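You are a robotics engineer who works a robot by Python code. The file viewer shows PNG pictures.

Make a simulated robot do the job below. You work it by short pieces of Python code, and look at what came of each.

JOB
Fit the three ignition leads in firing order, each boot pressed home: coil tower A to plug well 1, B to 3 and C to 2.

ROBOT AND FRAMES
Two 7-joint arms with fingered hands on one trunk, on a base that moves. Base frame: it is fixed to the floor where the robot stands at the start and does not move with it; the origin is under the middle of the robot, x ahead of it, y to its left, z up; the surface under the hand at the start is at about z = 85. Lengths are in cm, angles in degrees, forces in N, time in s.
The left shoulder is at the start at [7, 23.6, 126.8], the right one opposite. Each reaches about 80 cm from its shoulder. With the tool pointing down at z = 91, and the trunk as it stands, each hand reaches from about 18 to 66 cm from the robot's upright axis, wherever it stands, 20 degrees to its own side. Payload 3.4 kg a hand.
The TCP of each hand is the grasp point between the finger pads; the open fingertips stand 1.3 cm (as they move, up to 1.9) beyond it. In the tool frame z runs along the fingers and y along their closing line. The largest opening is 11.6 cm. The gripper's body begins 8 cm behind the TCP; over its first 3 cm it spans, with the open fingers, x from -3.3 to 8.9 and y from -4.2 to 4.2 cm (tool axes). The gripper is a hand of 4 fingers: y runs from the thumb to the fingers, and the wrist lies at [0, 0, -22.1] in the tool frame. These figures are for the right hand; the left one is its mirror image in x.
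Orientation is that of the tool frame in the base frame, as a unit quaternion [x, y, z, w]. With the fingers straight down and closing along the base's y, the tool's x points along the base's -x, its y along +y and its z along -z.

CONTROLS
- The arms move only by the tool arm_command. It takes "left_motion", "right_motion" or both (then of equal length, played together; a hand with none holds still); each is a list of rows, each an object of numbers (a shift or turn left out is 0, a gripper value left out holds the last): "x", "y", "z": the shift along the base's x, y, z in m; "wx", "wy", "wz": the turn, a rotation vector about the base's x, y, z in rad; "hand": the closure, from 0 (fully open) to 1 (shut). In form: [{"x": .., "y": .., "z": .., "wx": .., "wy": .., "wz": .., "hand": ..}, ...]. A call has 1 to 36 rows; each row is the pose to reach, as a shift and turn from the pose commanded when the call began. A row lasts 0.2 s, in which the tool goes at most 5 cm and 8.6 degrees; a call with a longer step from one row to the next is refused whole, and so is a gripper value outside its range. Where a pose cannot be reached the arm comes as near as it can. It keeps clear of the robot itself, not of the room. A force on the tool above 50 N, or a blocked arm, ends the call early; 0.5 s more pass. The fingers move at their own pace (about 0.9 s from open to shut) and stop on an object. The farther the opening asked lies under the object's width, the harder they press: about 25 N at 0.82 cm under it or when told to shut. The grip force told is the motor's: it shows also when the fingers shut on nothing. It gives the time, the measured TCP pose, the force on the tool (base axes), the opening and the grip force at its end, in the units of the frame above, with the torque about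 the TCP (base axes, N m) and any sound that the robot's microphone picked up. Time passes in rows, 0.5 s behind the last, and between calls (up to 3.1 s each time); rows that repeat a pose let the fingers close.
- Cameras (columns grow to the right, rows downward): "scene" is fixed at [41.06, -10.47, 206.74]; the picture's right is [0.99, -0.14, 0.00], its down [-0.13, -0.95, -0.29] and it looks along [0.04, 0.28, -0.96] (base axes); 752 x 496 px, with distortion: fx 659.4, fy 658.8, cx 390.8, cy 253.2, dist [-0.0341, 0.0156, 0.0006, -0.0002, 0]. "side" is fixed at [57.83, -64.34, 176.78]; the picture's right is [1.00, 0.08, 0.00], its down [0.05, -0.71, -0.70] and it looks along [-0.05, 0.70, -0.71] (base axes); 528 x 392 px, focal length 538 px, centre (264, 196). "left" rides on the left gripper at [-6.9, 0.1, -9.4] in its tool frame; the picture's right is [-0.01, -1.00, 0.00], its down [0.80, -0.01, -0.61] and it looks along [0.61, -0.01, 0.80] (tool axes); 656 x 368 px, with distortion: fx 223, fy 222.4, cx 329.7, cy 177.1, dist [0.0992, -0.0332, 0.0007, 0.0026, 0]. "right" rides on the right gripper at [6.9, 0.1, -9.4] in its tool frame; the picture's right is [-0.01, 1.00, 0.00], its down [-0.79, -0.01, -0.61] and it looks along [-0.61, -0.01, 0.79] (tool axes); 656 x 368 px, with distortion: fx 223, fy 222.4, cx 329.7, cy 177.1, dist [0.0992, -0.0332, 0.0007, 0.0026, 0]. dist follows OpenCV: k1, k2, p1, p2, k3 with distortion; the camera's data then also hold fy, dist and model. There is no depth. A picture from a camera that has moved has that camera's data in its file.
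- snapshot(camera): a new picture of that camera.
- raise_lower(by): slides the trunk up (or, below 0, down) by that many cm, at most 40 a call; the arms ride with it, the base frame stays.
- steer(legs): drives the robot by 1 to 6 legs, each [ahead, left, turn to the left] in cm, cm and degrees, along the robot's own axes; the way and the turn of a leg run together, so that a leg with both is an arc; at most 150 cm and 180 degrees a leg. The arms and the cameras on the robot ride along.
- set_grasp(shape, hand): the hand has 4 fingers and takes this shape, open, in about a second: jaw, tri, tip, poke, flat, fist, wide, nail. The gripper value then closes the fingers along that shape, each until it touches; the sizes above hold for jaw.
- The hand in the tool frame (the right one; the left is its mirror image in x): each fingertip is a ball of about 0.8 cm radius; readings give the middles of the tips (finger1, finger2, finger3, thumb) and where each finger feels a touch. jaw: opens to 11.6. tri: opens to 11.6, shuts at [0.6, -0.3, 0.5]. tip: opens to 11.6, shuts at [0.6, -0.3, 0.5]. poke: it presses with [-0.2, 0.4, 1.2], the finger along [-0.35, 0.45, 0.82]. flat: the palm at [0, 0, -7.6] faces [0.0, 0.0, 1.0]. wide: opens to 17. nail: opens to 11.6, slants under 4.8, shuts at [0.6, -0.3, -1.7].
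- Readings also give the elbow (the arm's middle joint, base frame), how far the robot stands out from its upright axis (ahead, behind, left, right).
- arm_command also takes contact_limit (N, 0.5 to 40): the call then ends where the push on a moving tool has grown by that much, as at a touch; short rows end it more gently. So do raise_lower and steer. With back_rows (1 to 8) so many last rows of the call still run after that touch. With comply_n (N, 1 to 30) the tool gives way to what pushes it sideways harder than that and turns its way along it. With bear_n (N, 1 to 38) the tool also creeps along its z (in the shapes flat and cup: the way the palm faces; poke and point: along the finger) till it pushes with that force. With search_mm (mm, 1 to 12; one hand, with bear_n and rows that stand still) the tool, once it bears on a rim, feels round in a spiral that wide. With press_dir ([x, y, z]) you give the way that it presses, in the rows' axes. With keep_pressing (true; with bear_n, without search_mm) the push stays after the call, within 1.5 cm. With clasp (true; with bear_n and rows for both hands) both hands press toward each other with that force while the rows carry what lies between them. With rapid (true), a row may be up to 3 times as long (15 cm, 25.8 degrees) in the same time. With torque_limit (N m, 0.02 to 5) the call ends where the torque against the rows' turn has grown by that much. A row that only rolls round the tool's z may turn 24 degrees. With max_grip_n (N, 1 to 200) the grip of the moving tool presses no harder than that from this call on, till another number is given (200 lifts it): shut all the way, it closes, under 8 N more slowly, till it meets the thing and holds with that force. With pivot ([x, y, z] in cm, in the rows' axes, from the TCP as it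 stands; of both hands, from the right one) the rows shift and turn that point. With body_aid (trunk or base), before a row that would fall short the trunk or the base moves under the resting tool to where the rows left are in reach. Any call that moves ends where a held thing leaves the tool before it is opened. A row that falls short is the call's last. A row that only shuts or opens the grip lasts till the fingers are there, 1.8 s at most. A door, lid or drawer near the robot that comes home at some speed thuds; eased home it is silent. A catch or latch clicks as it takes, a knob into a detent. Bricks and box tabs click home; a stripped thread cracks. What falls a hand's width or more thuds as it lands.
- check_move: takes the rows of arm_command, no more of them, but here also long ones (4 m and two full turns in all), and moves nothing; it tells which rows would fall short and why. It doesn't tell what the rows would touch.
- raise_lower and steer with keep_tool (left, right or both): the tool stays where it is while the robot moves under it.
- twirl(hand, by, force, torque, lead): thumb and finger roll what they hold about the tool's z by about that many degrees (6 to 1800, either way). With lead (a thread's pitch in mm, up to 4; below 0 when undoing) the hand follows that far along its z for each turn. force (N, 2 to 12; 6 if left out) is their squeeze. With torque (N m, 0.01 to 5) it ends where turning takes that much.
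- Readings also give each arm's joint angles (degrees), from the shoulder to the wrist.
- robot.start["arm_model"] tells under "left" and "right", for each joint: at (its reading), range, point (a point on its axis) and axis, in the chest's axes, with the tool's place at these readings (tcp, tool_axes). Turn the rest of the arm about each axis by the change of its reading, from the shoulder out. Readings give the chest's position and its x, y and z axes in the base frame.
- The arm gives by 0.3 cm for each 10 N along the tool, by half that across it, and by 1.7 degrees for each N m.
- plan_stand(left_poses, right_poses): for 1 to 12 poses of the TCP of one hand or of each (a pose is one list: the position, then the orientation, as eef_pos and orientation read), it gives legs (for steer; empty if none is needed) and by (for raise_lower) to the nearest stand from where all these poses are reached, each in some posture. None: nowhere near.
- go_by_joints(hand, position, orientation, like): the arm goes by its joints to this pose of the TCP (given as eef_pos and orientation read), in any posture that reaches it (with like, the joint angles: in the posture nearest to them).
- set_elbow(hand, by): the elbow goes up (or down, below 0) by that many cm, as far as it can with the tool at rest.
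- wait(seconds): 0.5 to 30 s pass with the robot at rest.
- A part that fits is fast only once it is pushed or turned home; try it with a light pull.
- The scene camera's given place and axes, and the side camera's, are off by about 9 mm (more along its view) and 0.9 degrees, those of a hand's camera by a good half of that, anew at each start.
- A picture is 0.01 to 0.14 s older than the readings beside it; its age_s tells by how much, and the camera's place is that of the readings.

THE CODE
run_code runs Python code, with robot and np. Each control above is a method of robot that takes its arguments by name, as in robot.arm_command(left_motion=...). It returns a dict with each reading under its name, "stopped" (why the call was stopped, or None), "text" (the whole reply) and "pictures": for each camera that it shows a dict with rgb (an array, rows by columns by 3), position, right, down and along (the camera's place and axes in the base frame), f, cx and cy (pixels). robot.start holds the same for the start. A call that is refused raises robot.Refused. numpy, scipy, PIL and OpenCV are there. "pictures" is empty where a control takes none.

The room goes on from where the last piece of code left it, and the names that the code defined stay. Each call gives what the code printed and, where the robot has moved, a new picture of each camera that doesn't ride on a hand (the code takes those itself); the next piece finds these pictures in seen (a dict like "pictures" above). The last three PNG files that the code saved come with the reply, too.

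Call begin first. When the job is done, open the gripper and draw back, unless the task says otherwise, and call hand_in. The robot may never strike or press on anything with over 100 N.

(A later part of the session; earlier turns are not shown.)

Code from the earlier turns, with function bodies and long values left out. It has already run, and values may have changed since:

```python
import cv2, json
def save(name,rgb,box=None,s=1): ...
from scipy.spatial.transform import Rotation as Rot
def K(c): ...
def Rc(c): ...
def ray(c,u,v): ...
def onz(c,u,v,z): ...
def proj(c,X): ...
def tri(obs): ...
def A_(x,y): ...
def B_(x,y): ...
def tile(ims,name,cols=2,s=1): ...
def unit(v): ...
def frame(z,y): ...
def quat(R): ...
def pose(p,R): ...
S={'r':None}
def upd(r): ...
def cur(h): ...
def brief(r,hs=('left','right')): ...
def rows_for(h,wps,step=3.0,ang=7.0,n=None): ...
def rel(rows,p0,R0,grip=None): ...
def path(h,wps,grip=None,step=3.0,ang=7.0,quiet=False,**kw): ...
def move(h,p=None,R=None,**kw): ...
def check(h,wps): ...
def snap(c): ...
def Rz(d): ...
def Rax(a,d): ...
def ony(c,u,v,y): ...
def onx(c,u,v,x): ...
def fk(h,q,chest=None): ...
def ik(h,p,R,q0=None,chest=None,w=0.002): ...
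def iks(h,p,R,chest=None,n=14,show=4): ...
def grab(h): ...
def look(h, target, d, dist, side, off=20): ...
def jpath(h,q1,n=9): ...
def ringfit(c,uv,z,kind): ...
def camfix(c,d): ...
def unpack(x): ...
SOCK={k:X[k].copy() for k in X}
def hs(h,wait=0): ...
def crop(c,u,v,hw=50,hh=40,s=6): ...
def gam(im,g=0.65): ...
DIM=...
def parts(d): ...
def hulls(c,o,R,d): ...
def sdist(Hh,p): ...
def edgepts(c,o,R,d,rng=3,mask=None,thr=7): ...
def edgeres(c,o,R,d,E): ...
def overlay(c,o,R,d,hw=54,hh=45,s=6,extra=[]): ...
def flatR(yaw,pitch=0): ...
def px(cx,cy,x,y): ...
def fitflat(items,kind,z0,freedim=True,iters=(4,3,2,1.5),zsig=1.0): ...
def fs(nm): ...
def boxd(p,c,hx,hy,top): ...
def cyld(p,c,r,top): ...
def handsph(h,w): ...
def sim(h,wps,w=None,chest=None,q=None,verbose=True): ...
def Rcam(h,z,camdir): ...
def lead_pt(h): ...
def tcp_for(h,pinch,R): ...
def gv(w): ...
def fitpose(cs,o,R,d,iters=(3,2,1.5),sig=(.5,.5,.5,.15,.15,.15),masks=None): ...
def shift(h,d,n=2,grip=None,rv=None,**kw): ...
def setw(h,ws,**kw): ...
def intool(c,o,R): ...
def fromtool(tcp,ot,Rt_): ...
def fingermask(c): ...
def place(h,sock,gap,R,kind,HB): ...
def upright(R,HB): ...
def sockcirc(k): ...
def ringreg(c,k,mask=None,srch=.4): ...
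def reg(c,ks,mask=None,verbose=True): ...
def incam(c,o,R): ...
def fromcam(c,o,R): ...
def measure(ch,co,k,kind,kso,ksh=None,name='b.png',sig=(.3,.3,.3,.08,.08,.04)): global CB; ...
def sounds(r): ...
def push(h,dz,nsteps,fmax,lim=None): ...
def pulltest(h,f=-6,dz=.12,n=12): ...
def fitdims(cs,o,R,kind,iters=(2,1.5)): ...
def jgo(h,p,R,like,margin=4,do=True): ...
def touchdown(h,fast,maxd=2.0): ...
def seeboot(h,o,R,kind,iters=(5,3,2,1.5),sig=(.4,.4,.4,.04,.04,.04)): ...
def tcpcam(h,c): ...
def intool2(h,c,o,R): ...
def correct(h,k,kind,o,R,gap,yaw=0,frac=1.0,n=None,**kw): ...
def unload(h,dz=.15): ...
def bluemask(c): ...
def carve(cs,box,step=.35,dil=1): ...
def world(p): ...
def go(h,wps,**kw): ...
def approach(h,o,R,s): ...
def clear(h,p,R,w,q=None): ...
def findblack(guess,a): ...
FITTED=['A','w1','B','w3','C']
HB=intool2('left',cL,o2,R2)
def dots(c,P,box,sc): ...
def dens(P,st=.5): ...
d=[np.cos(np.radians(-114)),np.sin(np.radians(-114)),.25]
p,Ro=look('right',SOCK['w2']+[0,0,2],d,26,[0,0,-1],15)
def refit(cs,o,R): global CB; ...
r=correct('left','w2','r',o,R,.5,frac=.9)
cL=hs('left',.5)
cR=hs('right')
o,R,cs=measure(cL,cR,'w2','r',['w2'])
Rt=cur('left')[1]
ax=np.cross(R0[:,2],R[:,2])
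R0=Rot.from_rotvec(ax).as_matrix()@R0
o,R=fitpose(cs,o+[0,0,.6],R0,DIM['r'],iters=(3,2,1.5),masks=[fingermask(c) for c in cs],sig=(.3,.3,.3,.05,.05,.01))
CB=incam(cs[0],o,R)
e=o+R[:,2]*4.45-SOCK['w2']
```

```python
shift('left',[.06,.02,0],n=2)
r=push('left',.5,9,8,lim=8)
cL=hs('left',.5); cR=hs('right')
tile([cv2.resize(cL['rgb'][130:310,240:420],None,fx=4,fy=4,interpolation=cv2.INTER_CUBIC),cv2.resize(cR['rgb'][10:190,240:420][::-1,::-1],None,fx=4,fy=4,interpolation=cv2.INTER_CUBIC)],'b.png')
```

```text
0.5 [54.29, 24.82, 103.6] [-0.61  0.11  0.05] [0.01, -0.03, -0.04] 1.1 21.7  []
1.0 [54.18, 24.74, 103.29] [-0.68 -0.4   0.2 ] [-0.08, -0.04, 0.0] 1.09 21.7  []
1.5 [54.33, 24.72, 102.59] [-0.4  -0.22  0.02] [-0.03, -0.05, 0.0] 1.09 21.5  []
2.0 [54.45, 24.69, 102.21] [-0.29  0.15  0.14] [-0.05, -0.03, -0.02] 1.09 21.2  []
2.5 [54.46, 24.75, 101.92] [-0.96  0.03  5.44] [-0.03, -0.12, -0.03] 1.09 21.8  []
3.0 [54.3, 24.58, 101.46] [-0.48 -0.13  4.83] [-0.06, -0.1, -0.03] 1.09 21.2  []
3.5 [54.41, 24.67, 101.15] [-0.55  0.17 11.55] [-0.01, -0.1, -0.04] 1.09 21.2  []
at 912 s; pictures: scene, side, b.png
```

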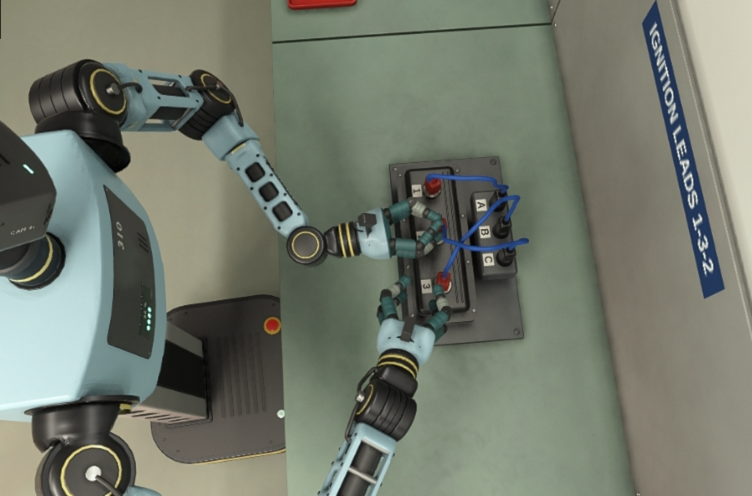

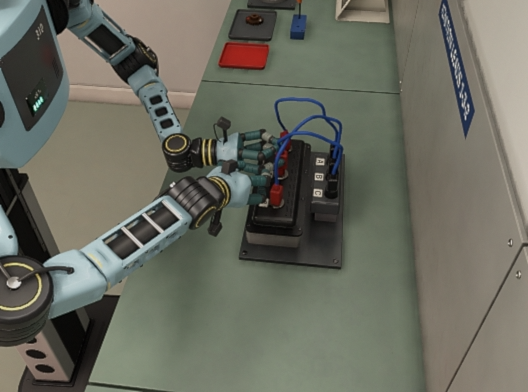

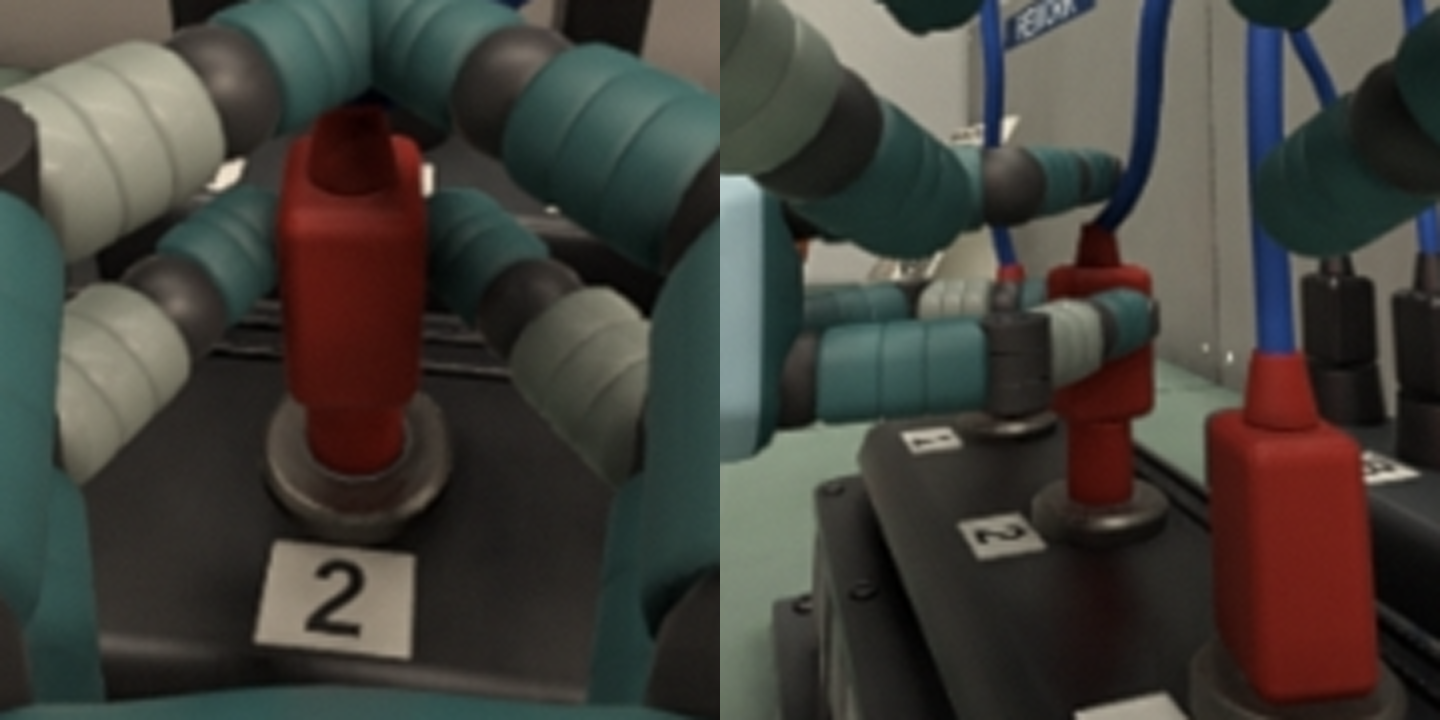

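```python
r=push('left',.22,18,28)
cL=hs('left',.5); cR=hs('right')
tile([cv2.resize(cL['rgb'][130:310,240:420],None,fx=4,fy=4,interpolation=cv2.INTER_CUBIC),cv2.resize(cR['rgb'][10:190,240:420][::-1,::-1],None,fx=4,fy=4,interpolation=cv2.INTER_CUBIC)],'b.png')
```

```text
0.22 [54.39, 24.64, 100.99] [-0.9  -0.35 15.66] [0.02, -0.19, 0.0] 1.09 21.5  []
0.44 [54.3, 24.6, 100.87] [-0.72 -0.18 18.05] [-0.02, -0.13, -0.03] 1.09 21.4  []
0.66 [54.45, 24.67, 100.61] [-0.72 -0.59 16.92] [0.01, -0.13, -0.01] 1.09 21.5  []
0.88 [54.29, 24.73, 100.51] [-1.12 -0.92 15.15] [-0.02, -0.14, -0.08] 1.09 21.8  []
1.1 [54.37, 24.65, 100.25] [-0.77 -0.93 15.37] [0.02, -0.13, -0.01] 1.09 20.7  []
1.32 [54.43, 24.7, 100.03] [-1.28 -0.16 15.38] [0.03, -0.12, -0.05] 1.09 21.6  []
1.54 [54.27, 24.69, 99.86] [-0.9  -0.5  14.93] [-0.01, -0.14, -0.04] 1.09 20.7  []
1.76 [54.39, 24.59, 99.44] [-1.15 -0.67 14.93] [0.02, -0.15, -0.04] 1.09 21.1  []
1.98 [54.38, 24.56, 99.21] [-0.96 -0.31 14.42] [0.02, -0.14, -0.04] 1.09 21.2  ['heard: snap']
at 924 s; pictures: scene, side, b.png
```

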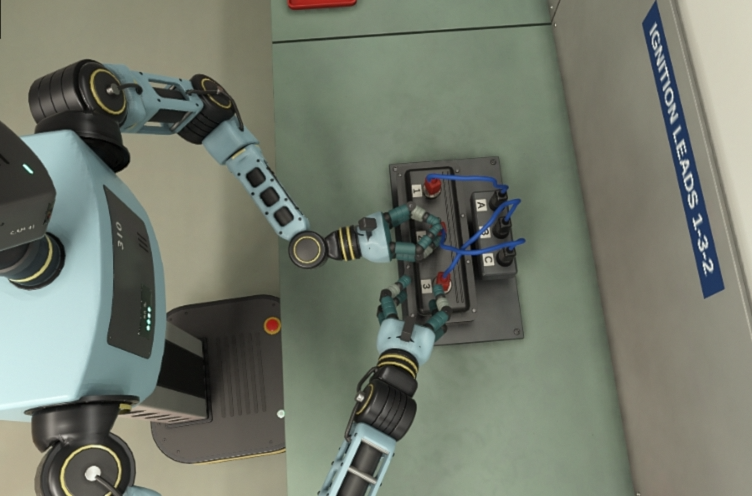

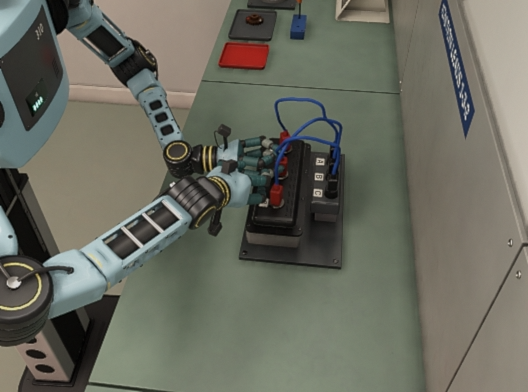

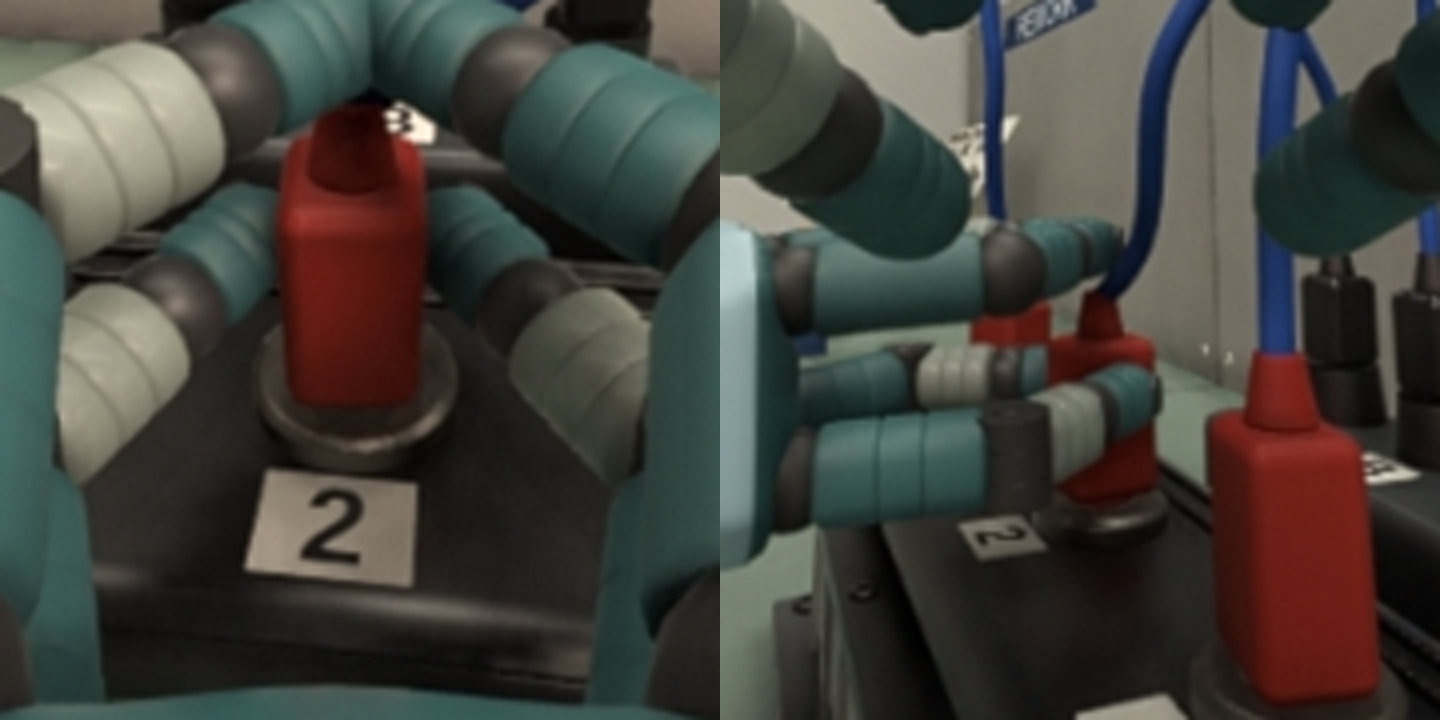

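```python
r=push('left',.15,6,20)
unload('left')
pulltest('left',f=-5)
r=push('left',.2,8,16)
unload('left')
cL=hs('left',.5); cR=hs('right')
tile([cv2.resize(cL['rgb'][130:310,240:420],None,fx=4,fy=4,interpolation=cv2.INTER_CUBIC),cv2.resize(cR['rgb'][10:190,240:420][::-1,::-1],None,fx=4,fy=4,interpolation=cv2.INTER_CUBIC)],'b.png')
```

```text
0.15 [54.41, 24.64, 99.14] [-0.85 -0.02 14.54] [0.03, -0.12, -0.06] 1.09 21.2  []
0.3 [54.39, 24.62, 99.1] [-0.79 -0.36 18.73] [0.04, -0.18, -0.04] 1.09 21.4  []
0.45 [54.19, 24.63, 99.02] [-1.25 -0.47 22.02] [0.03, -0.19, -0.02] 1.09 21.5  []
unloaded [-0.3, -2.18, 2.15] [54.34, 24.52, 99.24]
 up 0.12 99.2 [-0.58 -1.85 -3.75] []
 up 0.24 99.22 [-0.76 -2.03 -6.73] []
0.2 [54.42, 24.65, 99.18] [-0.57 -2.3  -2.65] [-0.04, -0.05, -0.03] 1.1 21.7  []
0.4 [54.43, 24.64, 99.16] [-1.78 -1.52  3.83] [0.0, -0.01, -0.01] 1.09 20.9  []
0.6 [54.24, 24.63, 99.16] [-2.6  -0.71  8.15] [-0.01, -0.06, -0.04] 1.09 21.7  []
0.8 [54.22, 24.62, 99.12] [-1.24 -0.19 12.93] [-0.02, -0.11, 0.01] 1.09 20.9  []
1.0 [54.22, 24.62, 99.11] [-1.31 -0.3  15.85] [0.04, -0.13, -0.06] 1.09 21.8  []
1.2 [54.39, 24.59, 99.22] [-2.64  0.01 20.79] [0.06, -0.14, -0.04] 1.09 21.3  []
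unloaded [-1.56, -1.36, 2.1] [54.32, 24.62, 99.15]
at 947 s; pictures: scene, side, b.png
```

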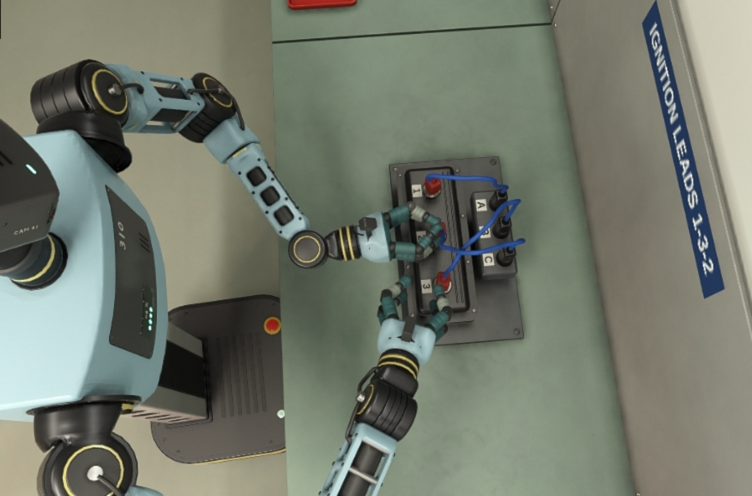

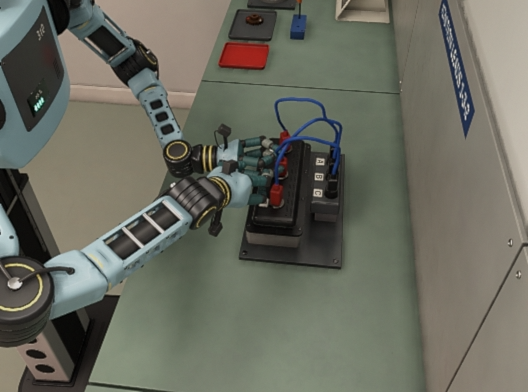

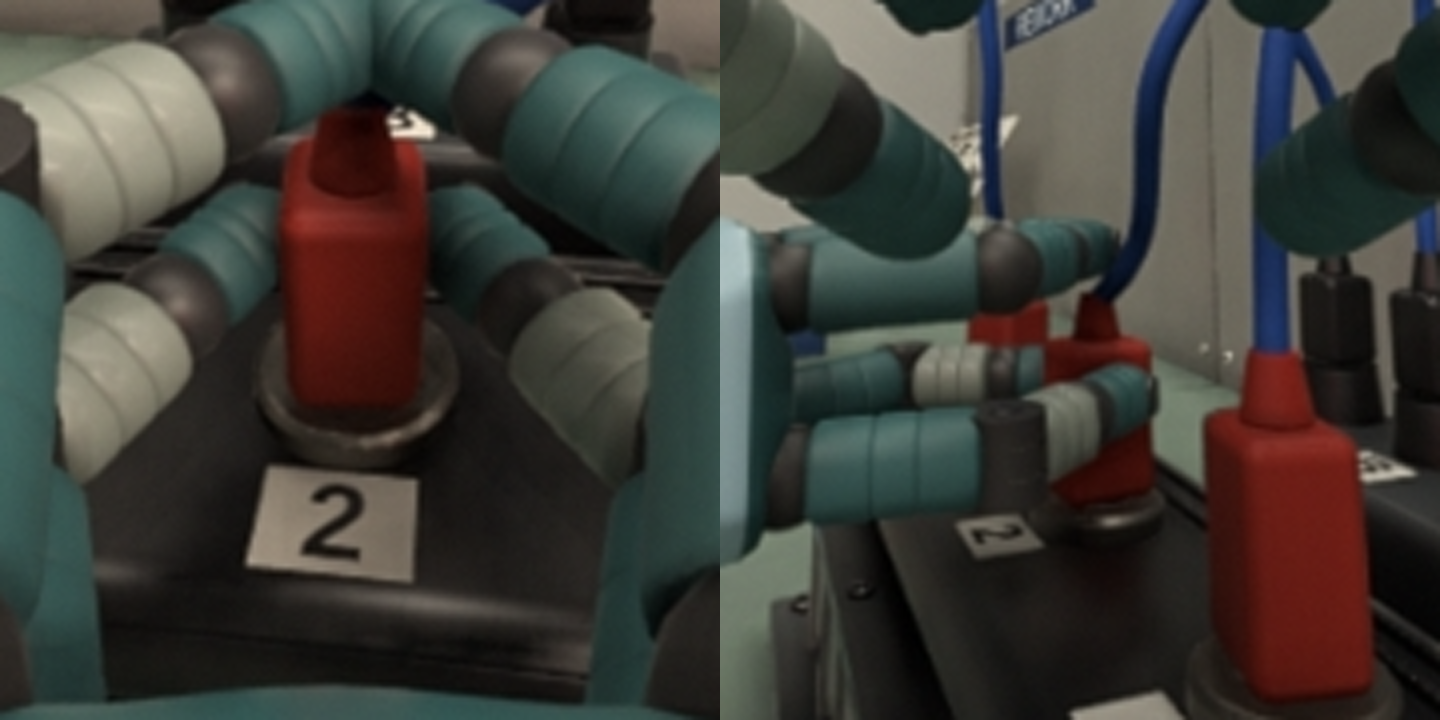

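```python
setw('left',[1.5,2.2,3.0,3.6,4.0,4.0])
zt=cur('left')[1][:,2].copy(); zt[2]=0
r=shift('left',-unit(zt)*9+[0,0,.5],n=9,contact_limit=4); brief(r,['left'])
FITTED.append('w2')
cL=hs('left',.5); cR=hs('right')
save('a.png',cL['rgb'],None,2); save('b.png',cR['rgb'][::-1,::-1].copy(),(200,160,520,368),4)
```

```text
t 951.2 stopped: None base [-0.12, 15.07, 0.1] chest z 129.96
  left [54.35, 24.78, 99.15] z [1.   0.04 0.04] y [-0.04  1.   -0.  ] F [-0.85, 0.48, 0.95] w 4.03 g 0.1 q [21.7, 28.6, -69.4, 96.3, 113.0, 65.1, 13.6] el [17.23, 49.13, 106.64]
  tips [[-1.91, 2.74, 0.51], [1.9, 2.81, 0.5], [1.86, -2.84, 0.43], [-1.91, -2.91, 0.45]]
t 955.3 stopped: None base [-0.12, 15.08, 0.1] chest z 129.98
  left [45.41, 24.41, 99.74] z [1.   0.04 0.04] y [-0.04  1.    0.  ] F [-0.3, -0.2, 0.7] w 3.95 g 0.0 q [12.6, 33.9, -73.7, 109.7, 106.5, 74.2, 10.3] el [12.55, 51.41, 106.41]
at 956 s; pictures: scene, side, a.png, b.png
```

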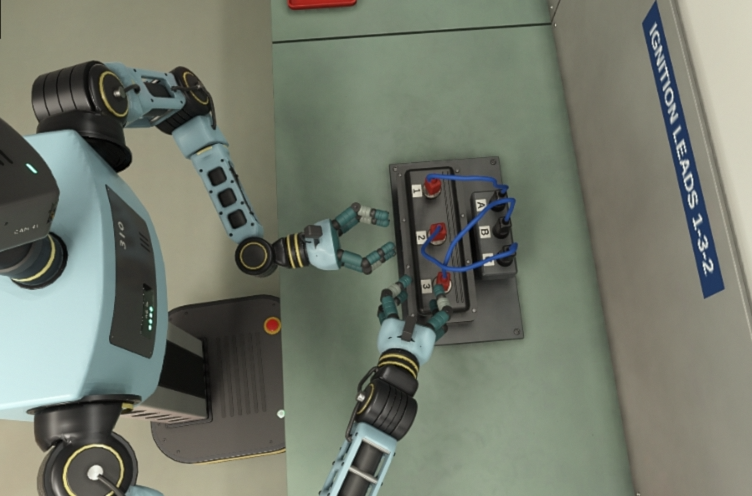

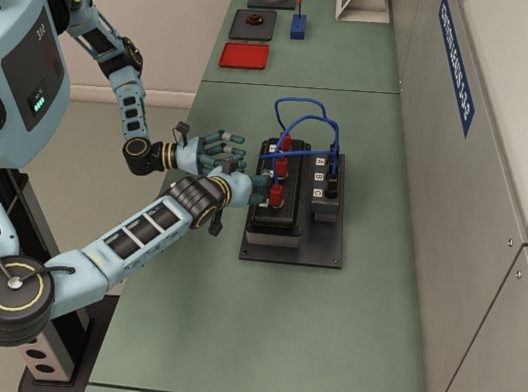

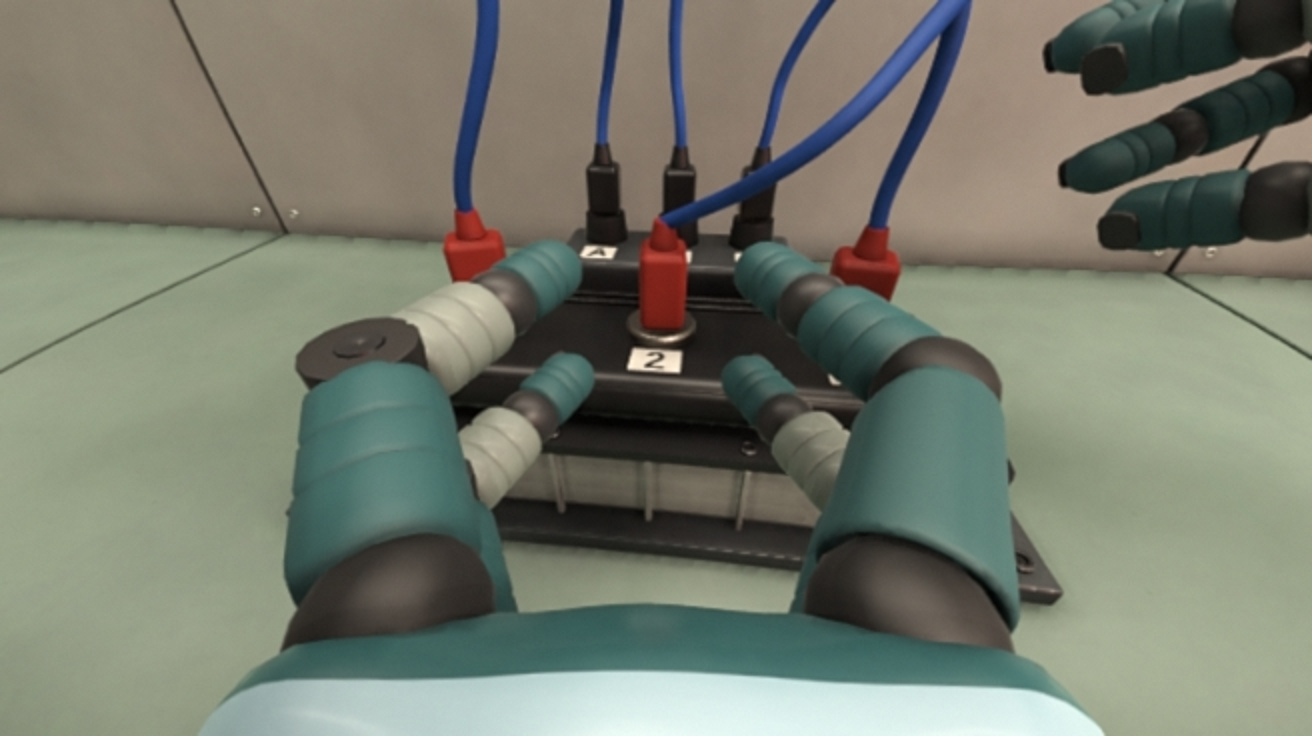

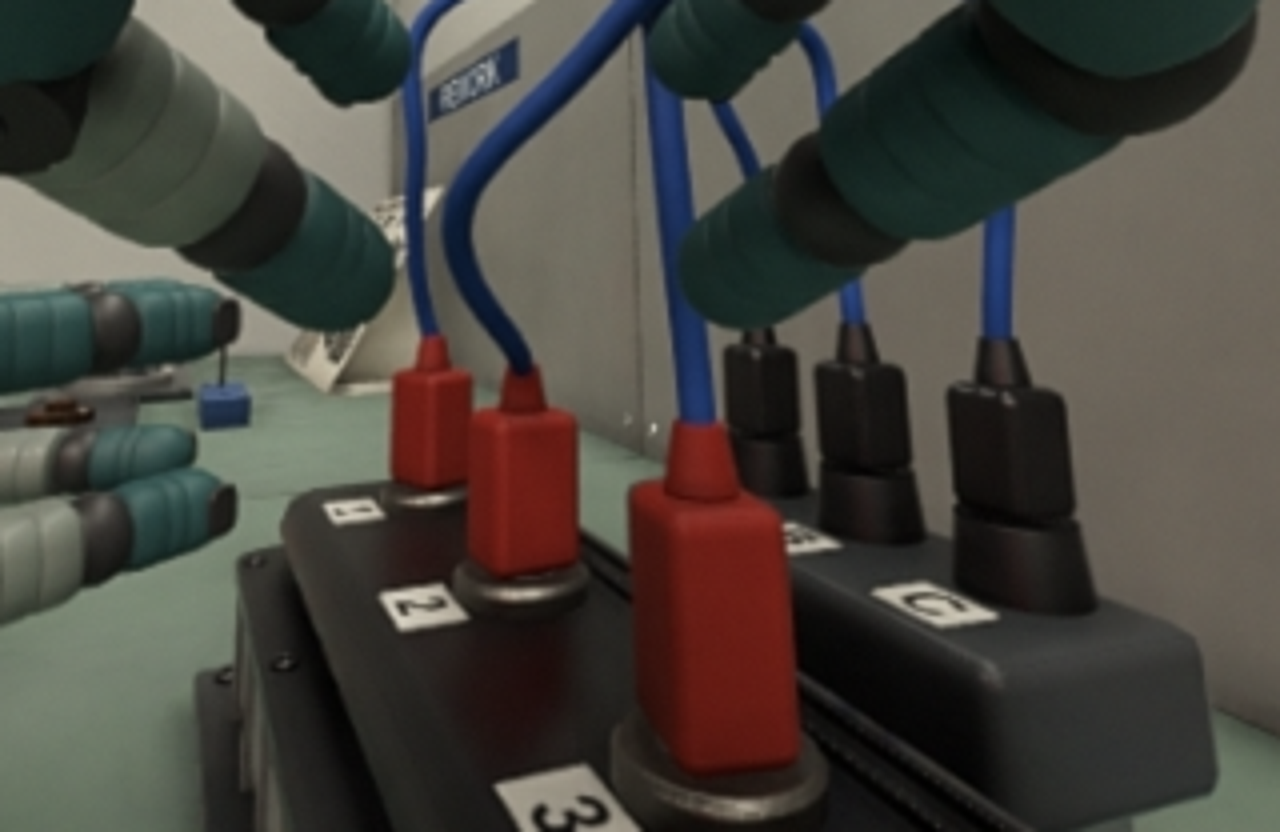

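```python
pR,RR=cur('right')
go('right',[(pR-RR[:,2]*6+[-1,0,0],None),(pR+[-8,-18,6],None)],step=2)
pL,RL=cur('left')
# tilt the left camera so that the engine lies above the fingers in the picture
p,Rv=look('left',np.array([58,24.5,101]),[-1,0,.18],30,[0,0,1],12)
sim('left',[(pL+[-3,0,2],None),(p,Rv)])
```

```text
t 958.8 stopped: None base [-0.12, 15.08, 0.1] chest z 129.92
  right [41.39, -5.95, 110.65] z [ 0.36  0.8  -0.48] y [-0.91  0.41 -0.  ] F [0.0, 0.7, -0.7] w 3.56 g 0.1 q [49.3, 97.2, -68.8, 126.6, -32.9, 32.6, 10.9] el [7.6, -36.31, 131.23]
   [ 42.5  24.4 101.7] q [ 10.  36. -75. 116. 105.  77.   7.] err 0.0 clear (7.95, 'cover', 'tip')
   [38.1 24.5 99.7] q [  6.  39. -79. 117.  99.  79.  11.] err 0.0 clear (9.26, 'table', 'box')
at 959 s; pictures: scene, side
```

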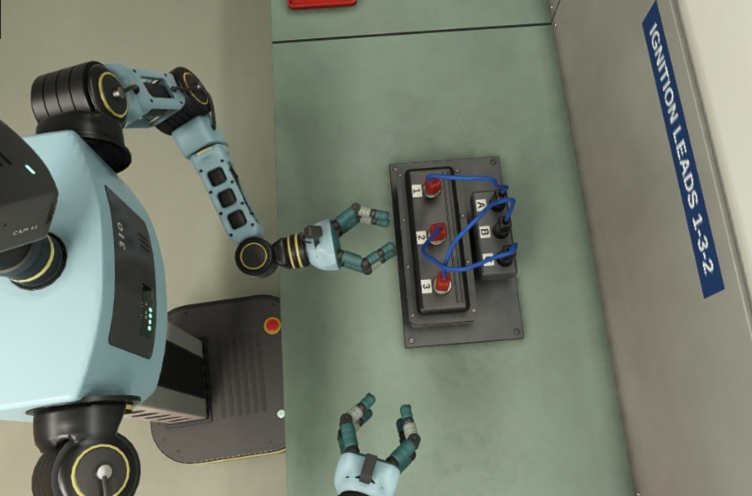

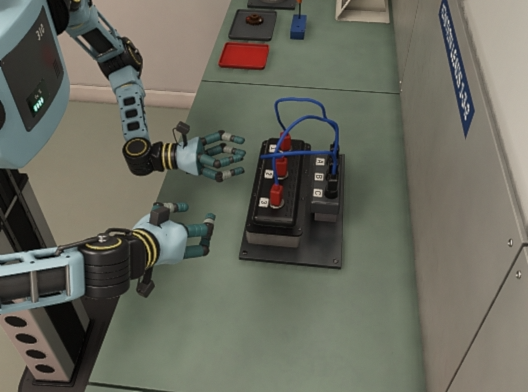

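```python
go('left',[(pL+[-3,0,2],None),(p,Rv)],step=2)
upd(robot.arm_command(left_motion=[{'hand':0.0}]*5,right_motion=[{'hand':0.0}]*5)); brief(S['r'])
cL=hs('left',2)
save('a.png',cL['rgb'],(190,10,470,230),5)
s=fs('scene'); s2=fs('side'); save('b.png',s['rgb'],(380,150,550,350),5); save('c.png',s2['rgb'],(220,80,370,280),5)
```

```text
t 960.4 stopped: None base [-0.12, 15.08, 0.1] chest z 129.83
  left [38.07, 24.67, 99.74] z [1.   0.   0.03] y [ 0.    1.   -0.01] F [-0.3, -0.2, 0.4] w 3.96 g 0.1 q [5.9, 38.8, -79.3, 117.5, 99.1, 79.5, 10.5] el [9.75, 53.37, 107.08]
t 962.1 stopped: None base [-0.12, 15.08, 0.1] chest z 129.83
  left [38.09, 24.67, 99.72] z [1.   0.   0.03] y [ 0.    1.   -0.01] F [-0.11, 0.04, 0.01] w 11.6 g 0.1 q [5.9, 38.8, -79.3, 117.5, 99.2, 79.5, 10.5] el [9.75, 53.37, 107.08]
  right [41.3, -5.96, 110.6] z [ 0.36  0.8  -0.48] y [-0.91  0.41 -0.  ] F [0.16, -0.08, -0.03] w 11.54 g 0.0 q [49.3, 97.1, -68.8, 126.4, -33.0, 32.7, 10.9] el [7.14, -36.23, 131.06]
at 964 s; pictures: scene, side, a.png, b.png, c.png
```

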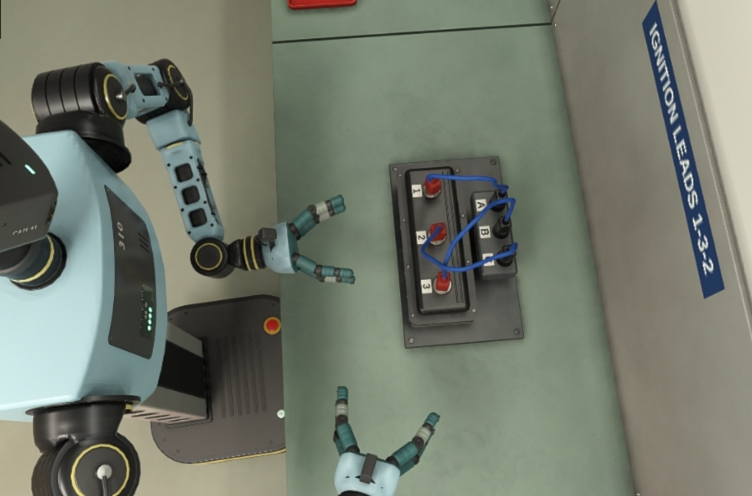

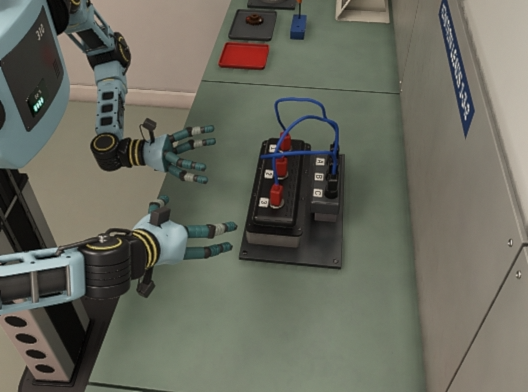

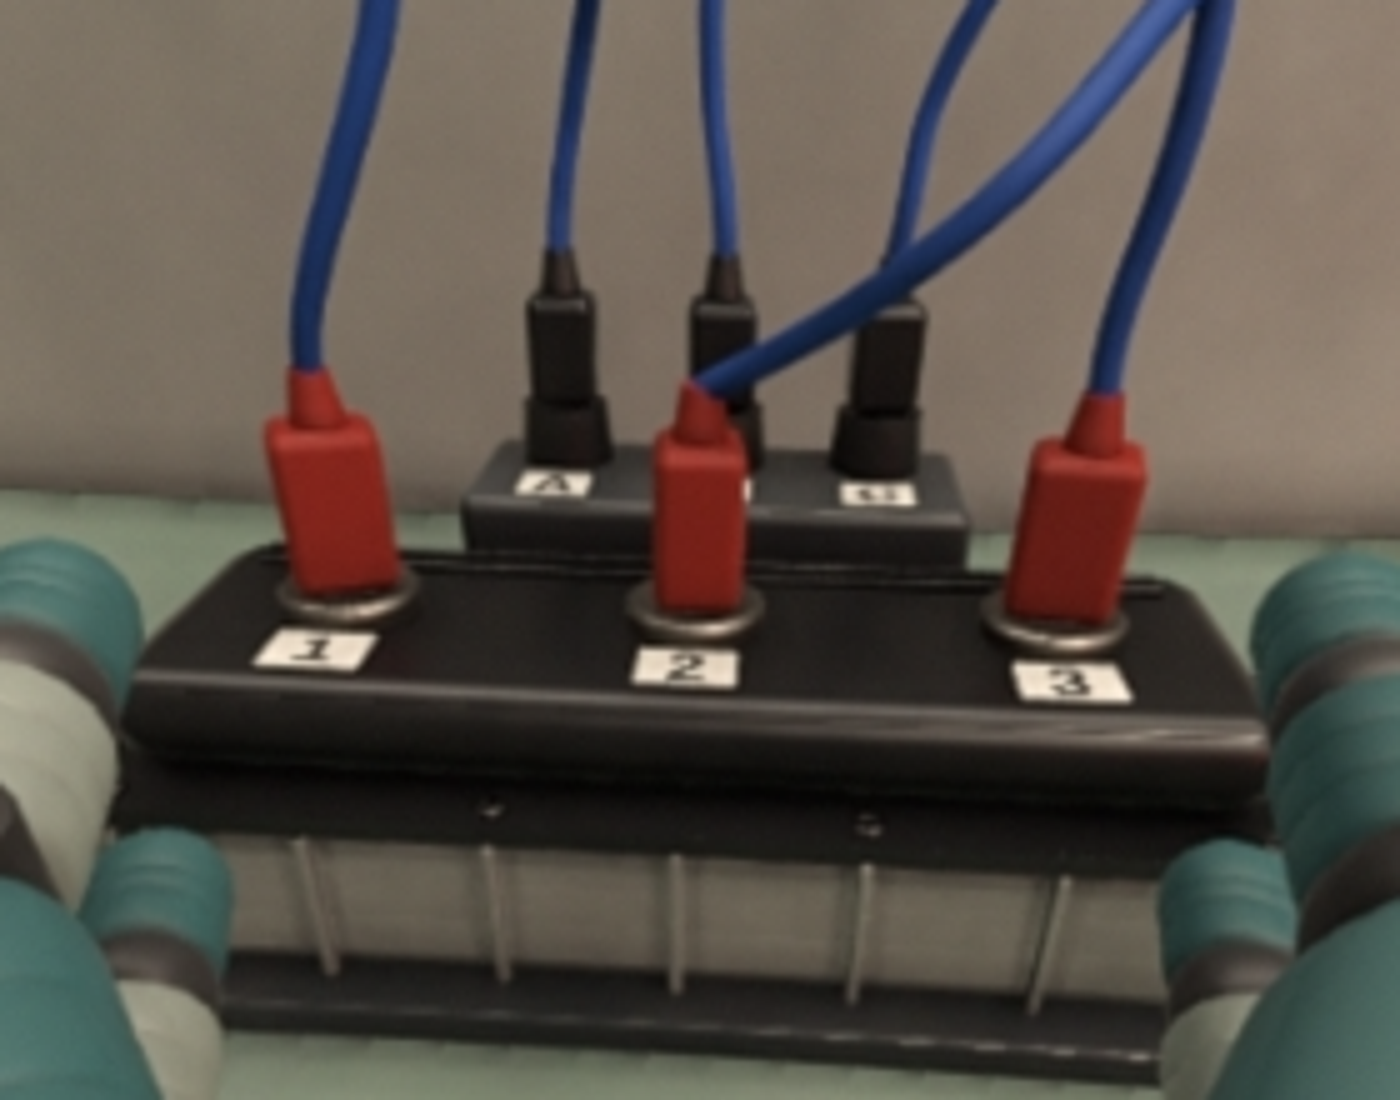

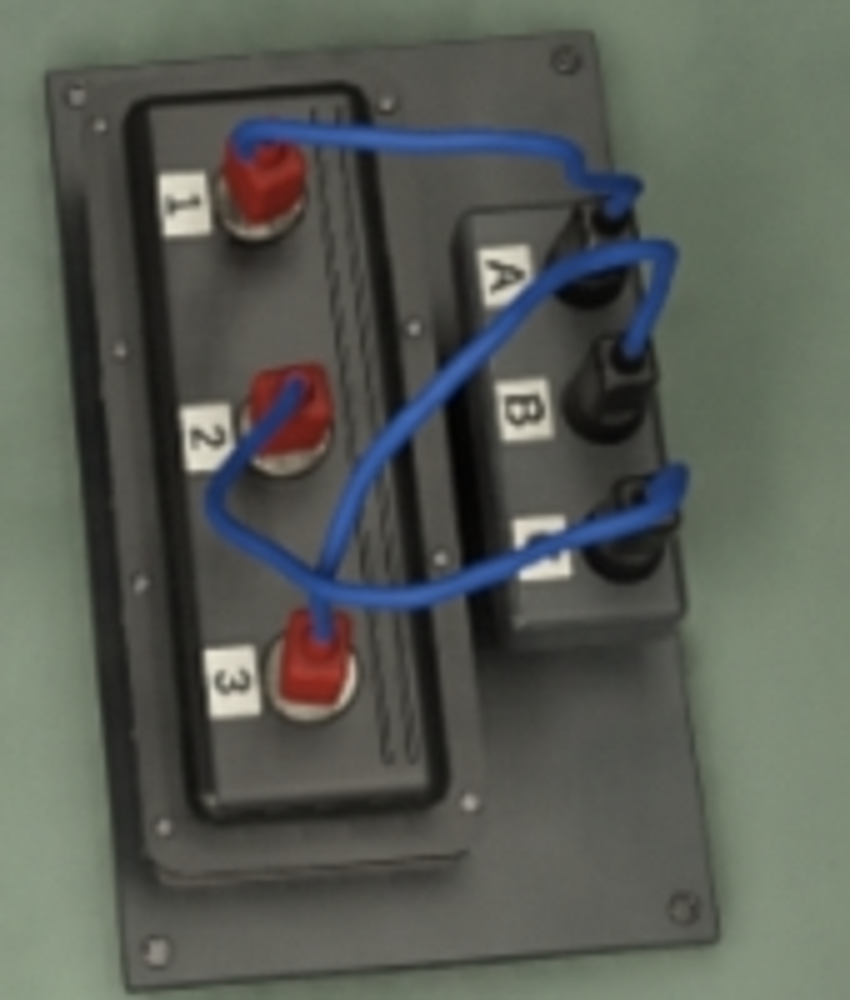

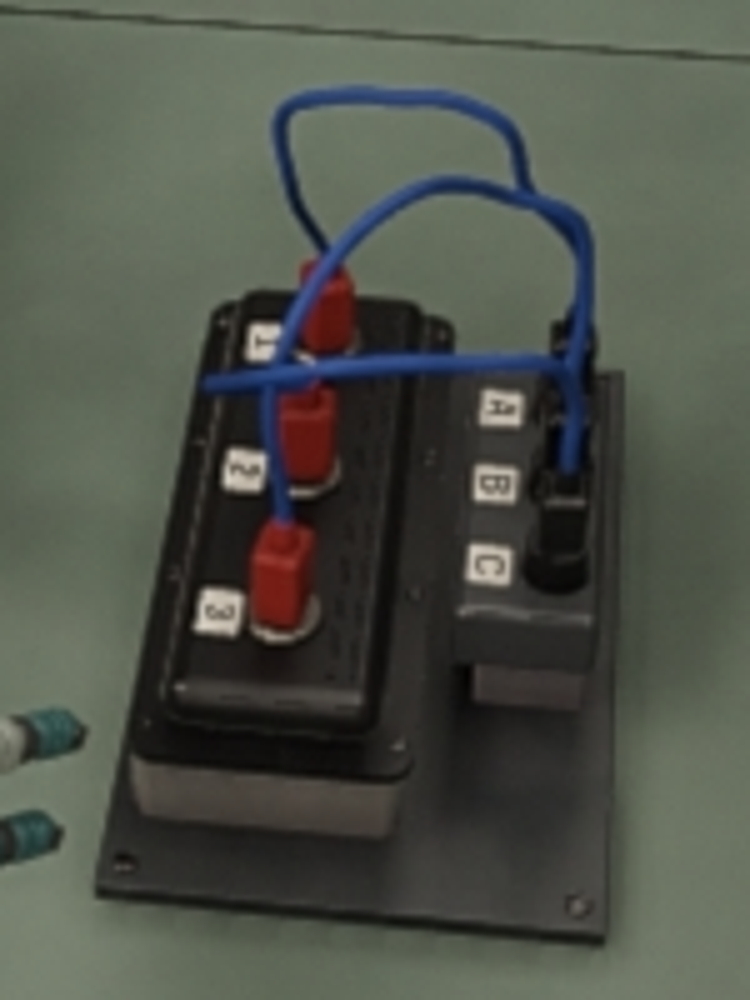

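```python
c0=hs('left'); r=upd(robot.wait(seconds=10)); c1=hs('left'); print(sounds(r)); brief(r)
tile([cv2.resize(gam(c['rgb'])[40:160,220:440] if False else c['rgb'][40:160,220:440],None,fx=3.4,fy=3.4,interpolation=cv2.INTER_CUBIC) for c in (c0,c1)],'a.png')
s=fs('scene'); save('b.png',s['rgb'],None,1.5)
```

```text
[]
t 974.1 stopped: None base [-0.12, 15.08, 0.1] chest z 129.83
  left [38.09, 24.66, 99.72] z [1.   0.   0.03] y [ 0.    1.   -0.01] F [0.0, -0.01, -0.01] w 11.6 g 0.0 q [5.9, 38.8, -79.3, 117.5, 99.2, 79.5, 10.5] el [9.75, 53.37, 107.08]
  right [41.3, -5.96, 110.6] z [ 0.36  0.8  -0.48] y [-0.91  0.41 -0.  ] F [0.06, 0.02, 0.03] w 11.54 g 0.0 q [49.3, 97.1, -68.8, 126.4, -33.0, 32.7, 10.9] el [7.14, -36.23, 131.06]
at 974 s; pictures: scene, side, a.png, b.png
```

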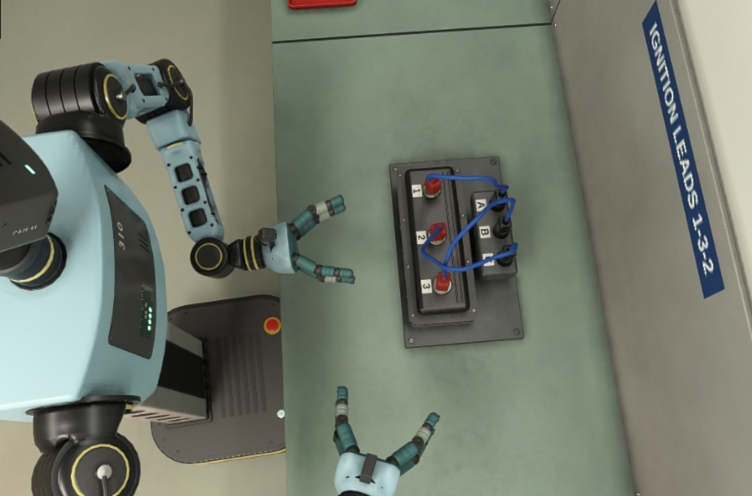

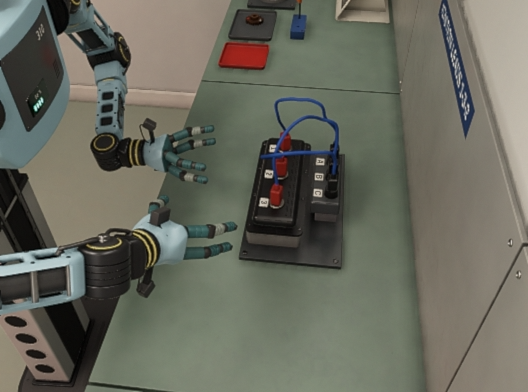

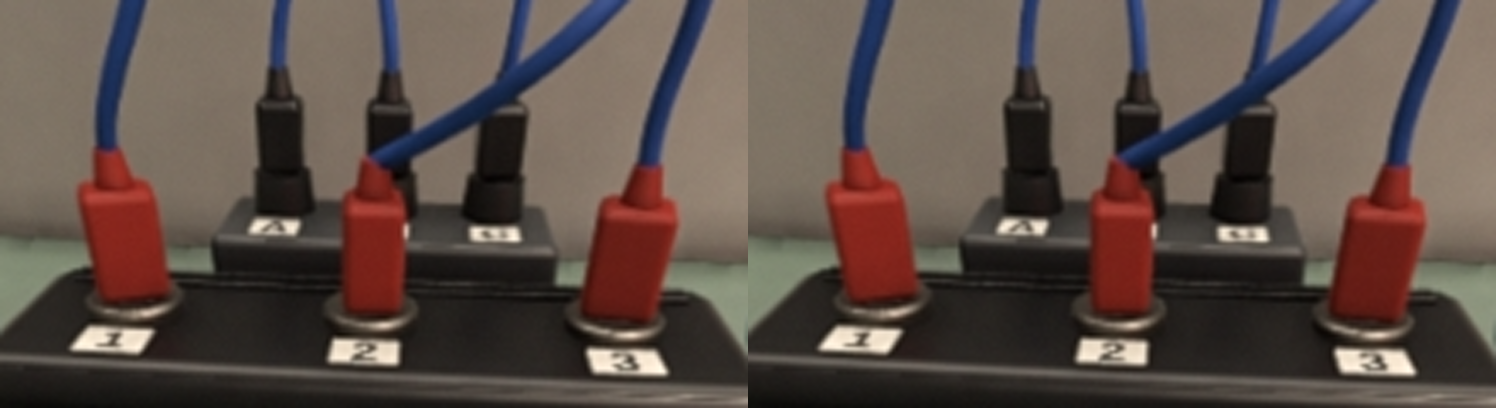

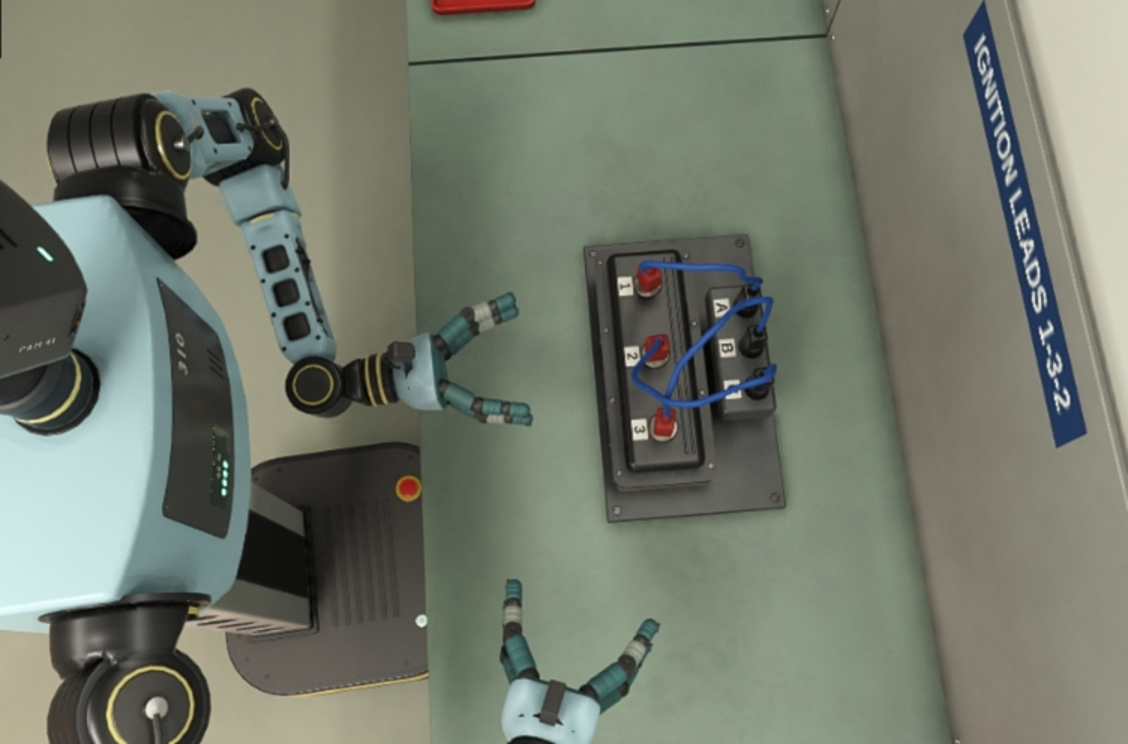

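Request:
hand_in()

```text
Handed in.
```

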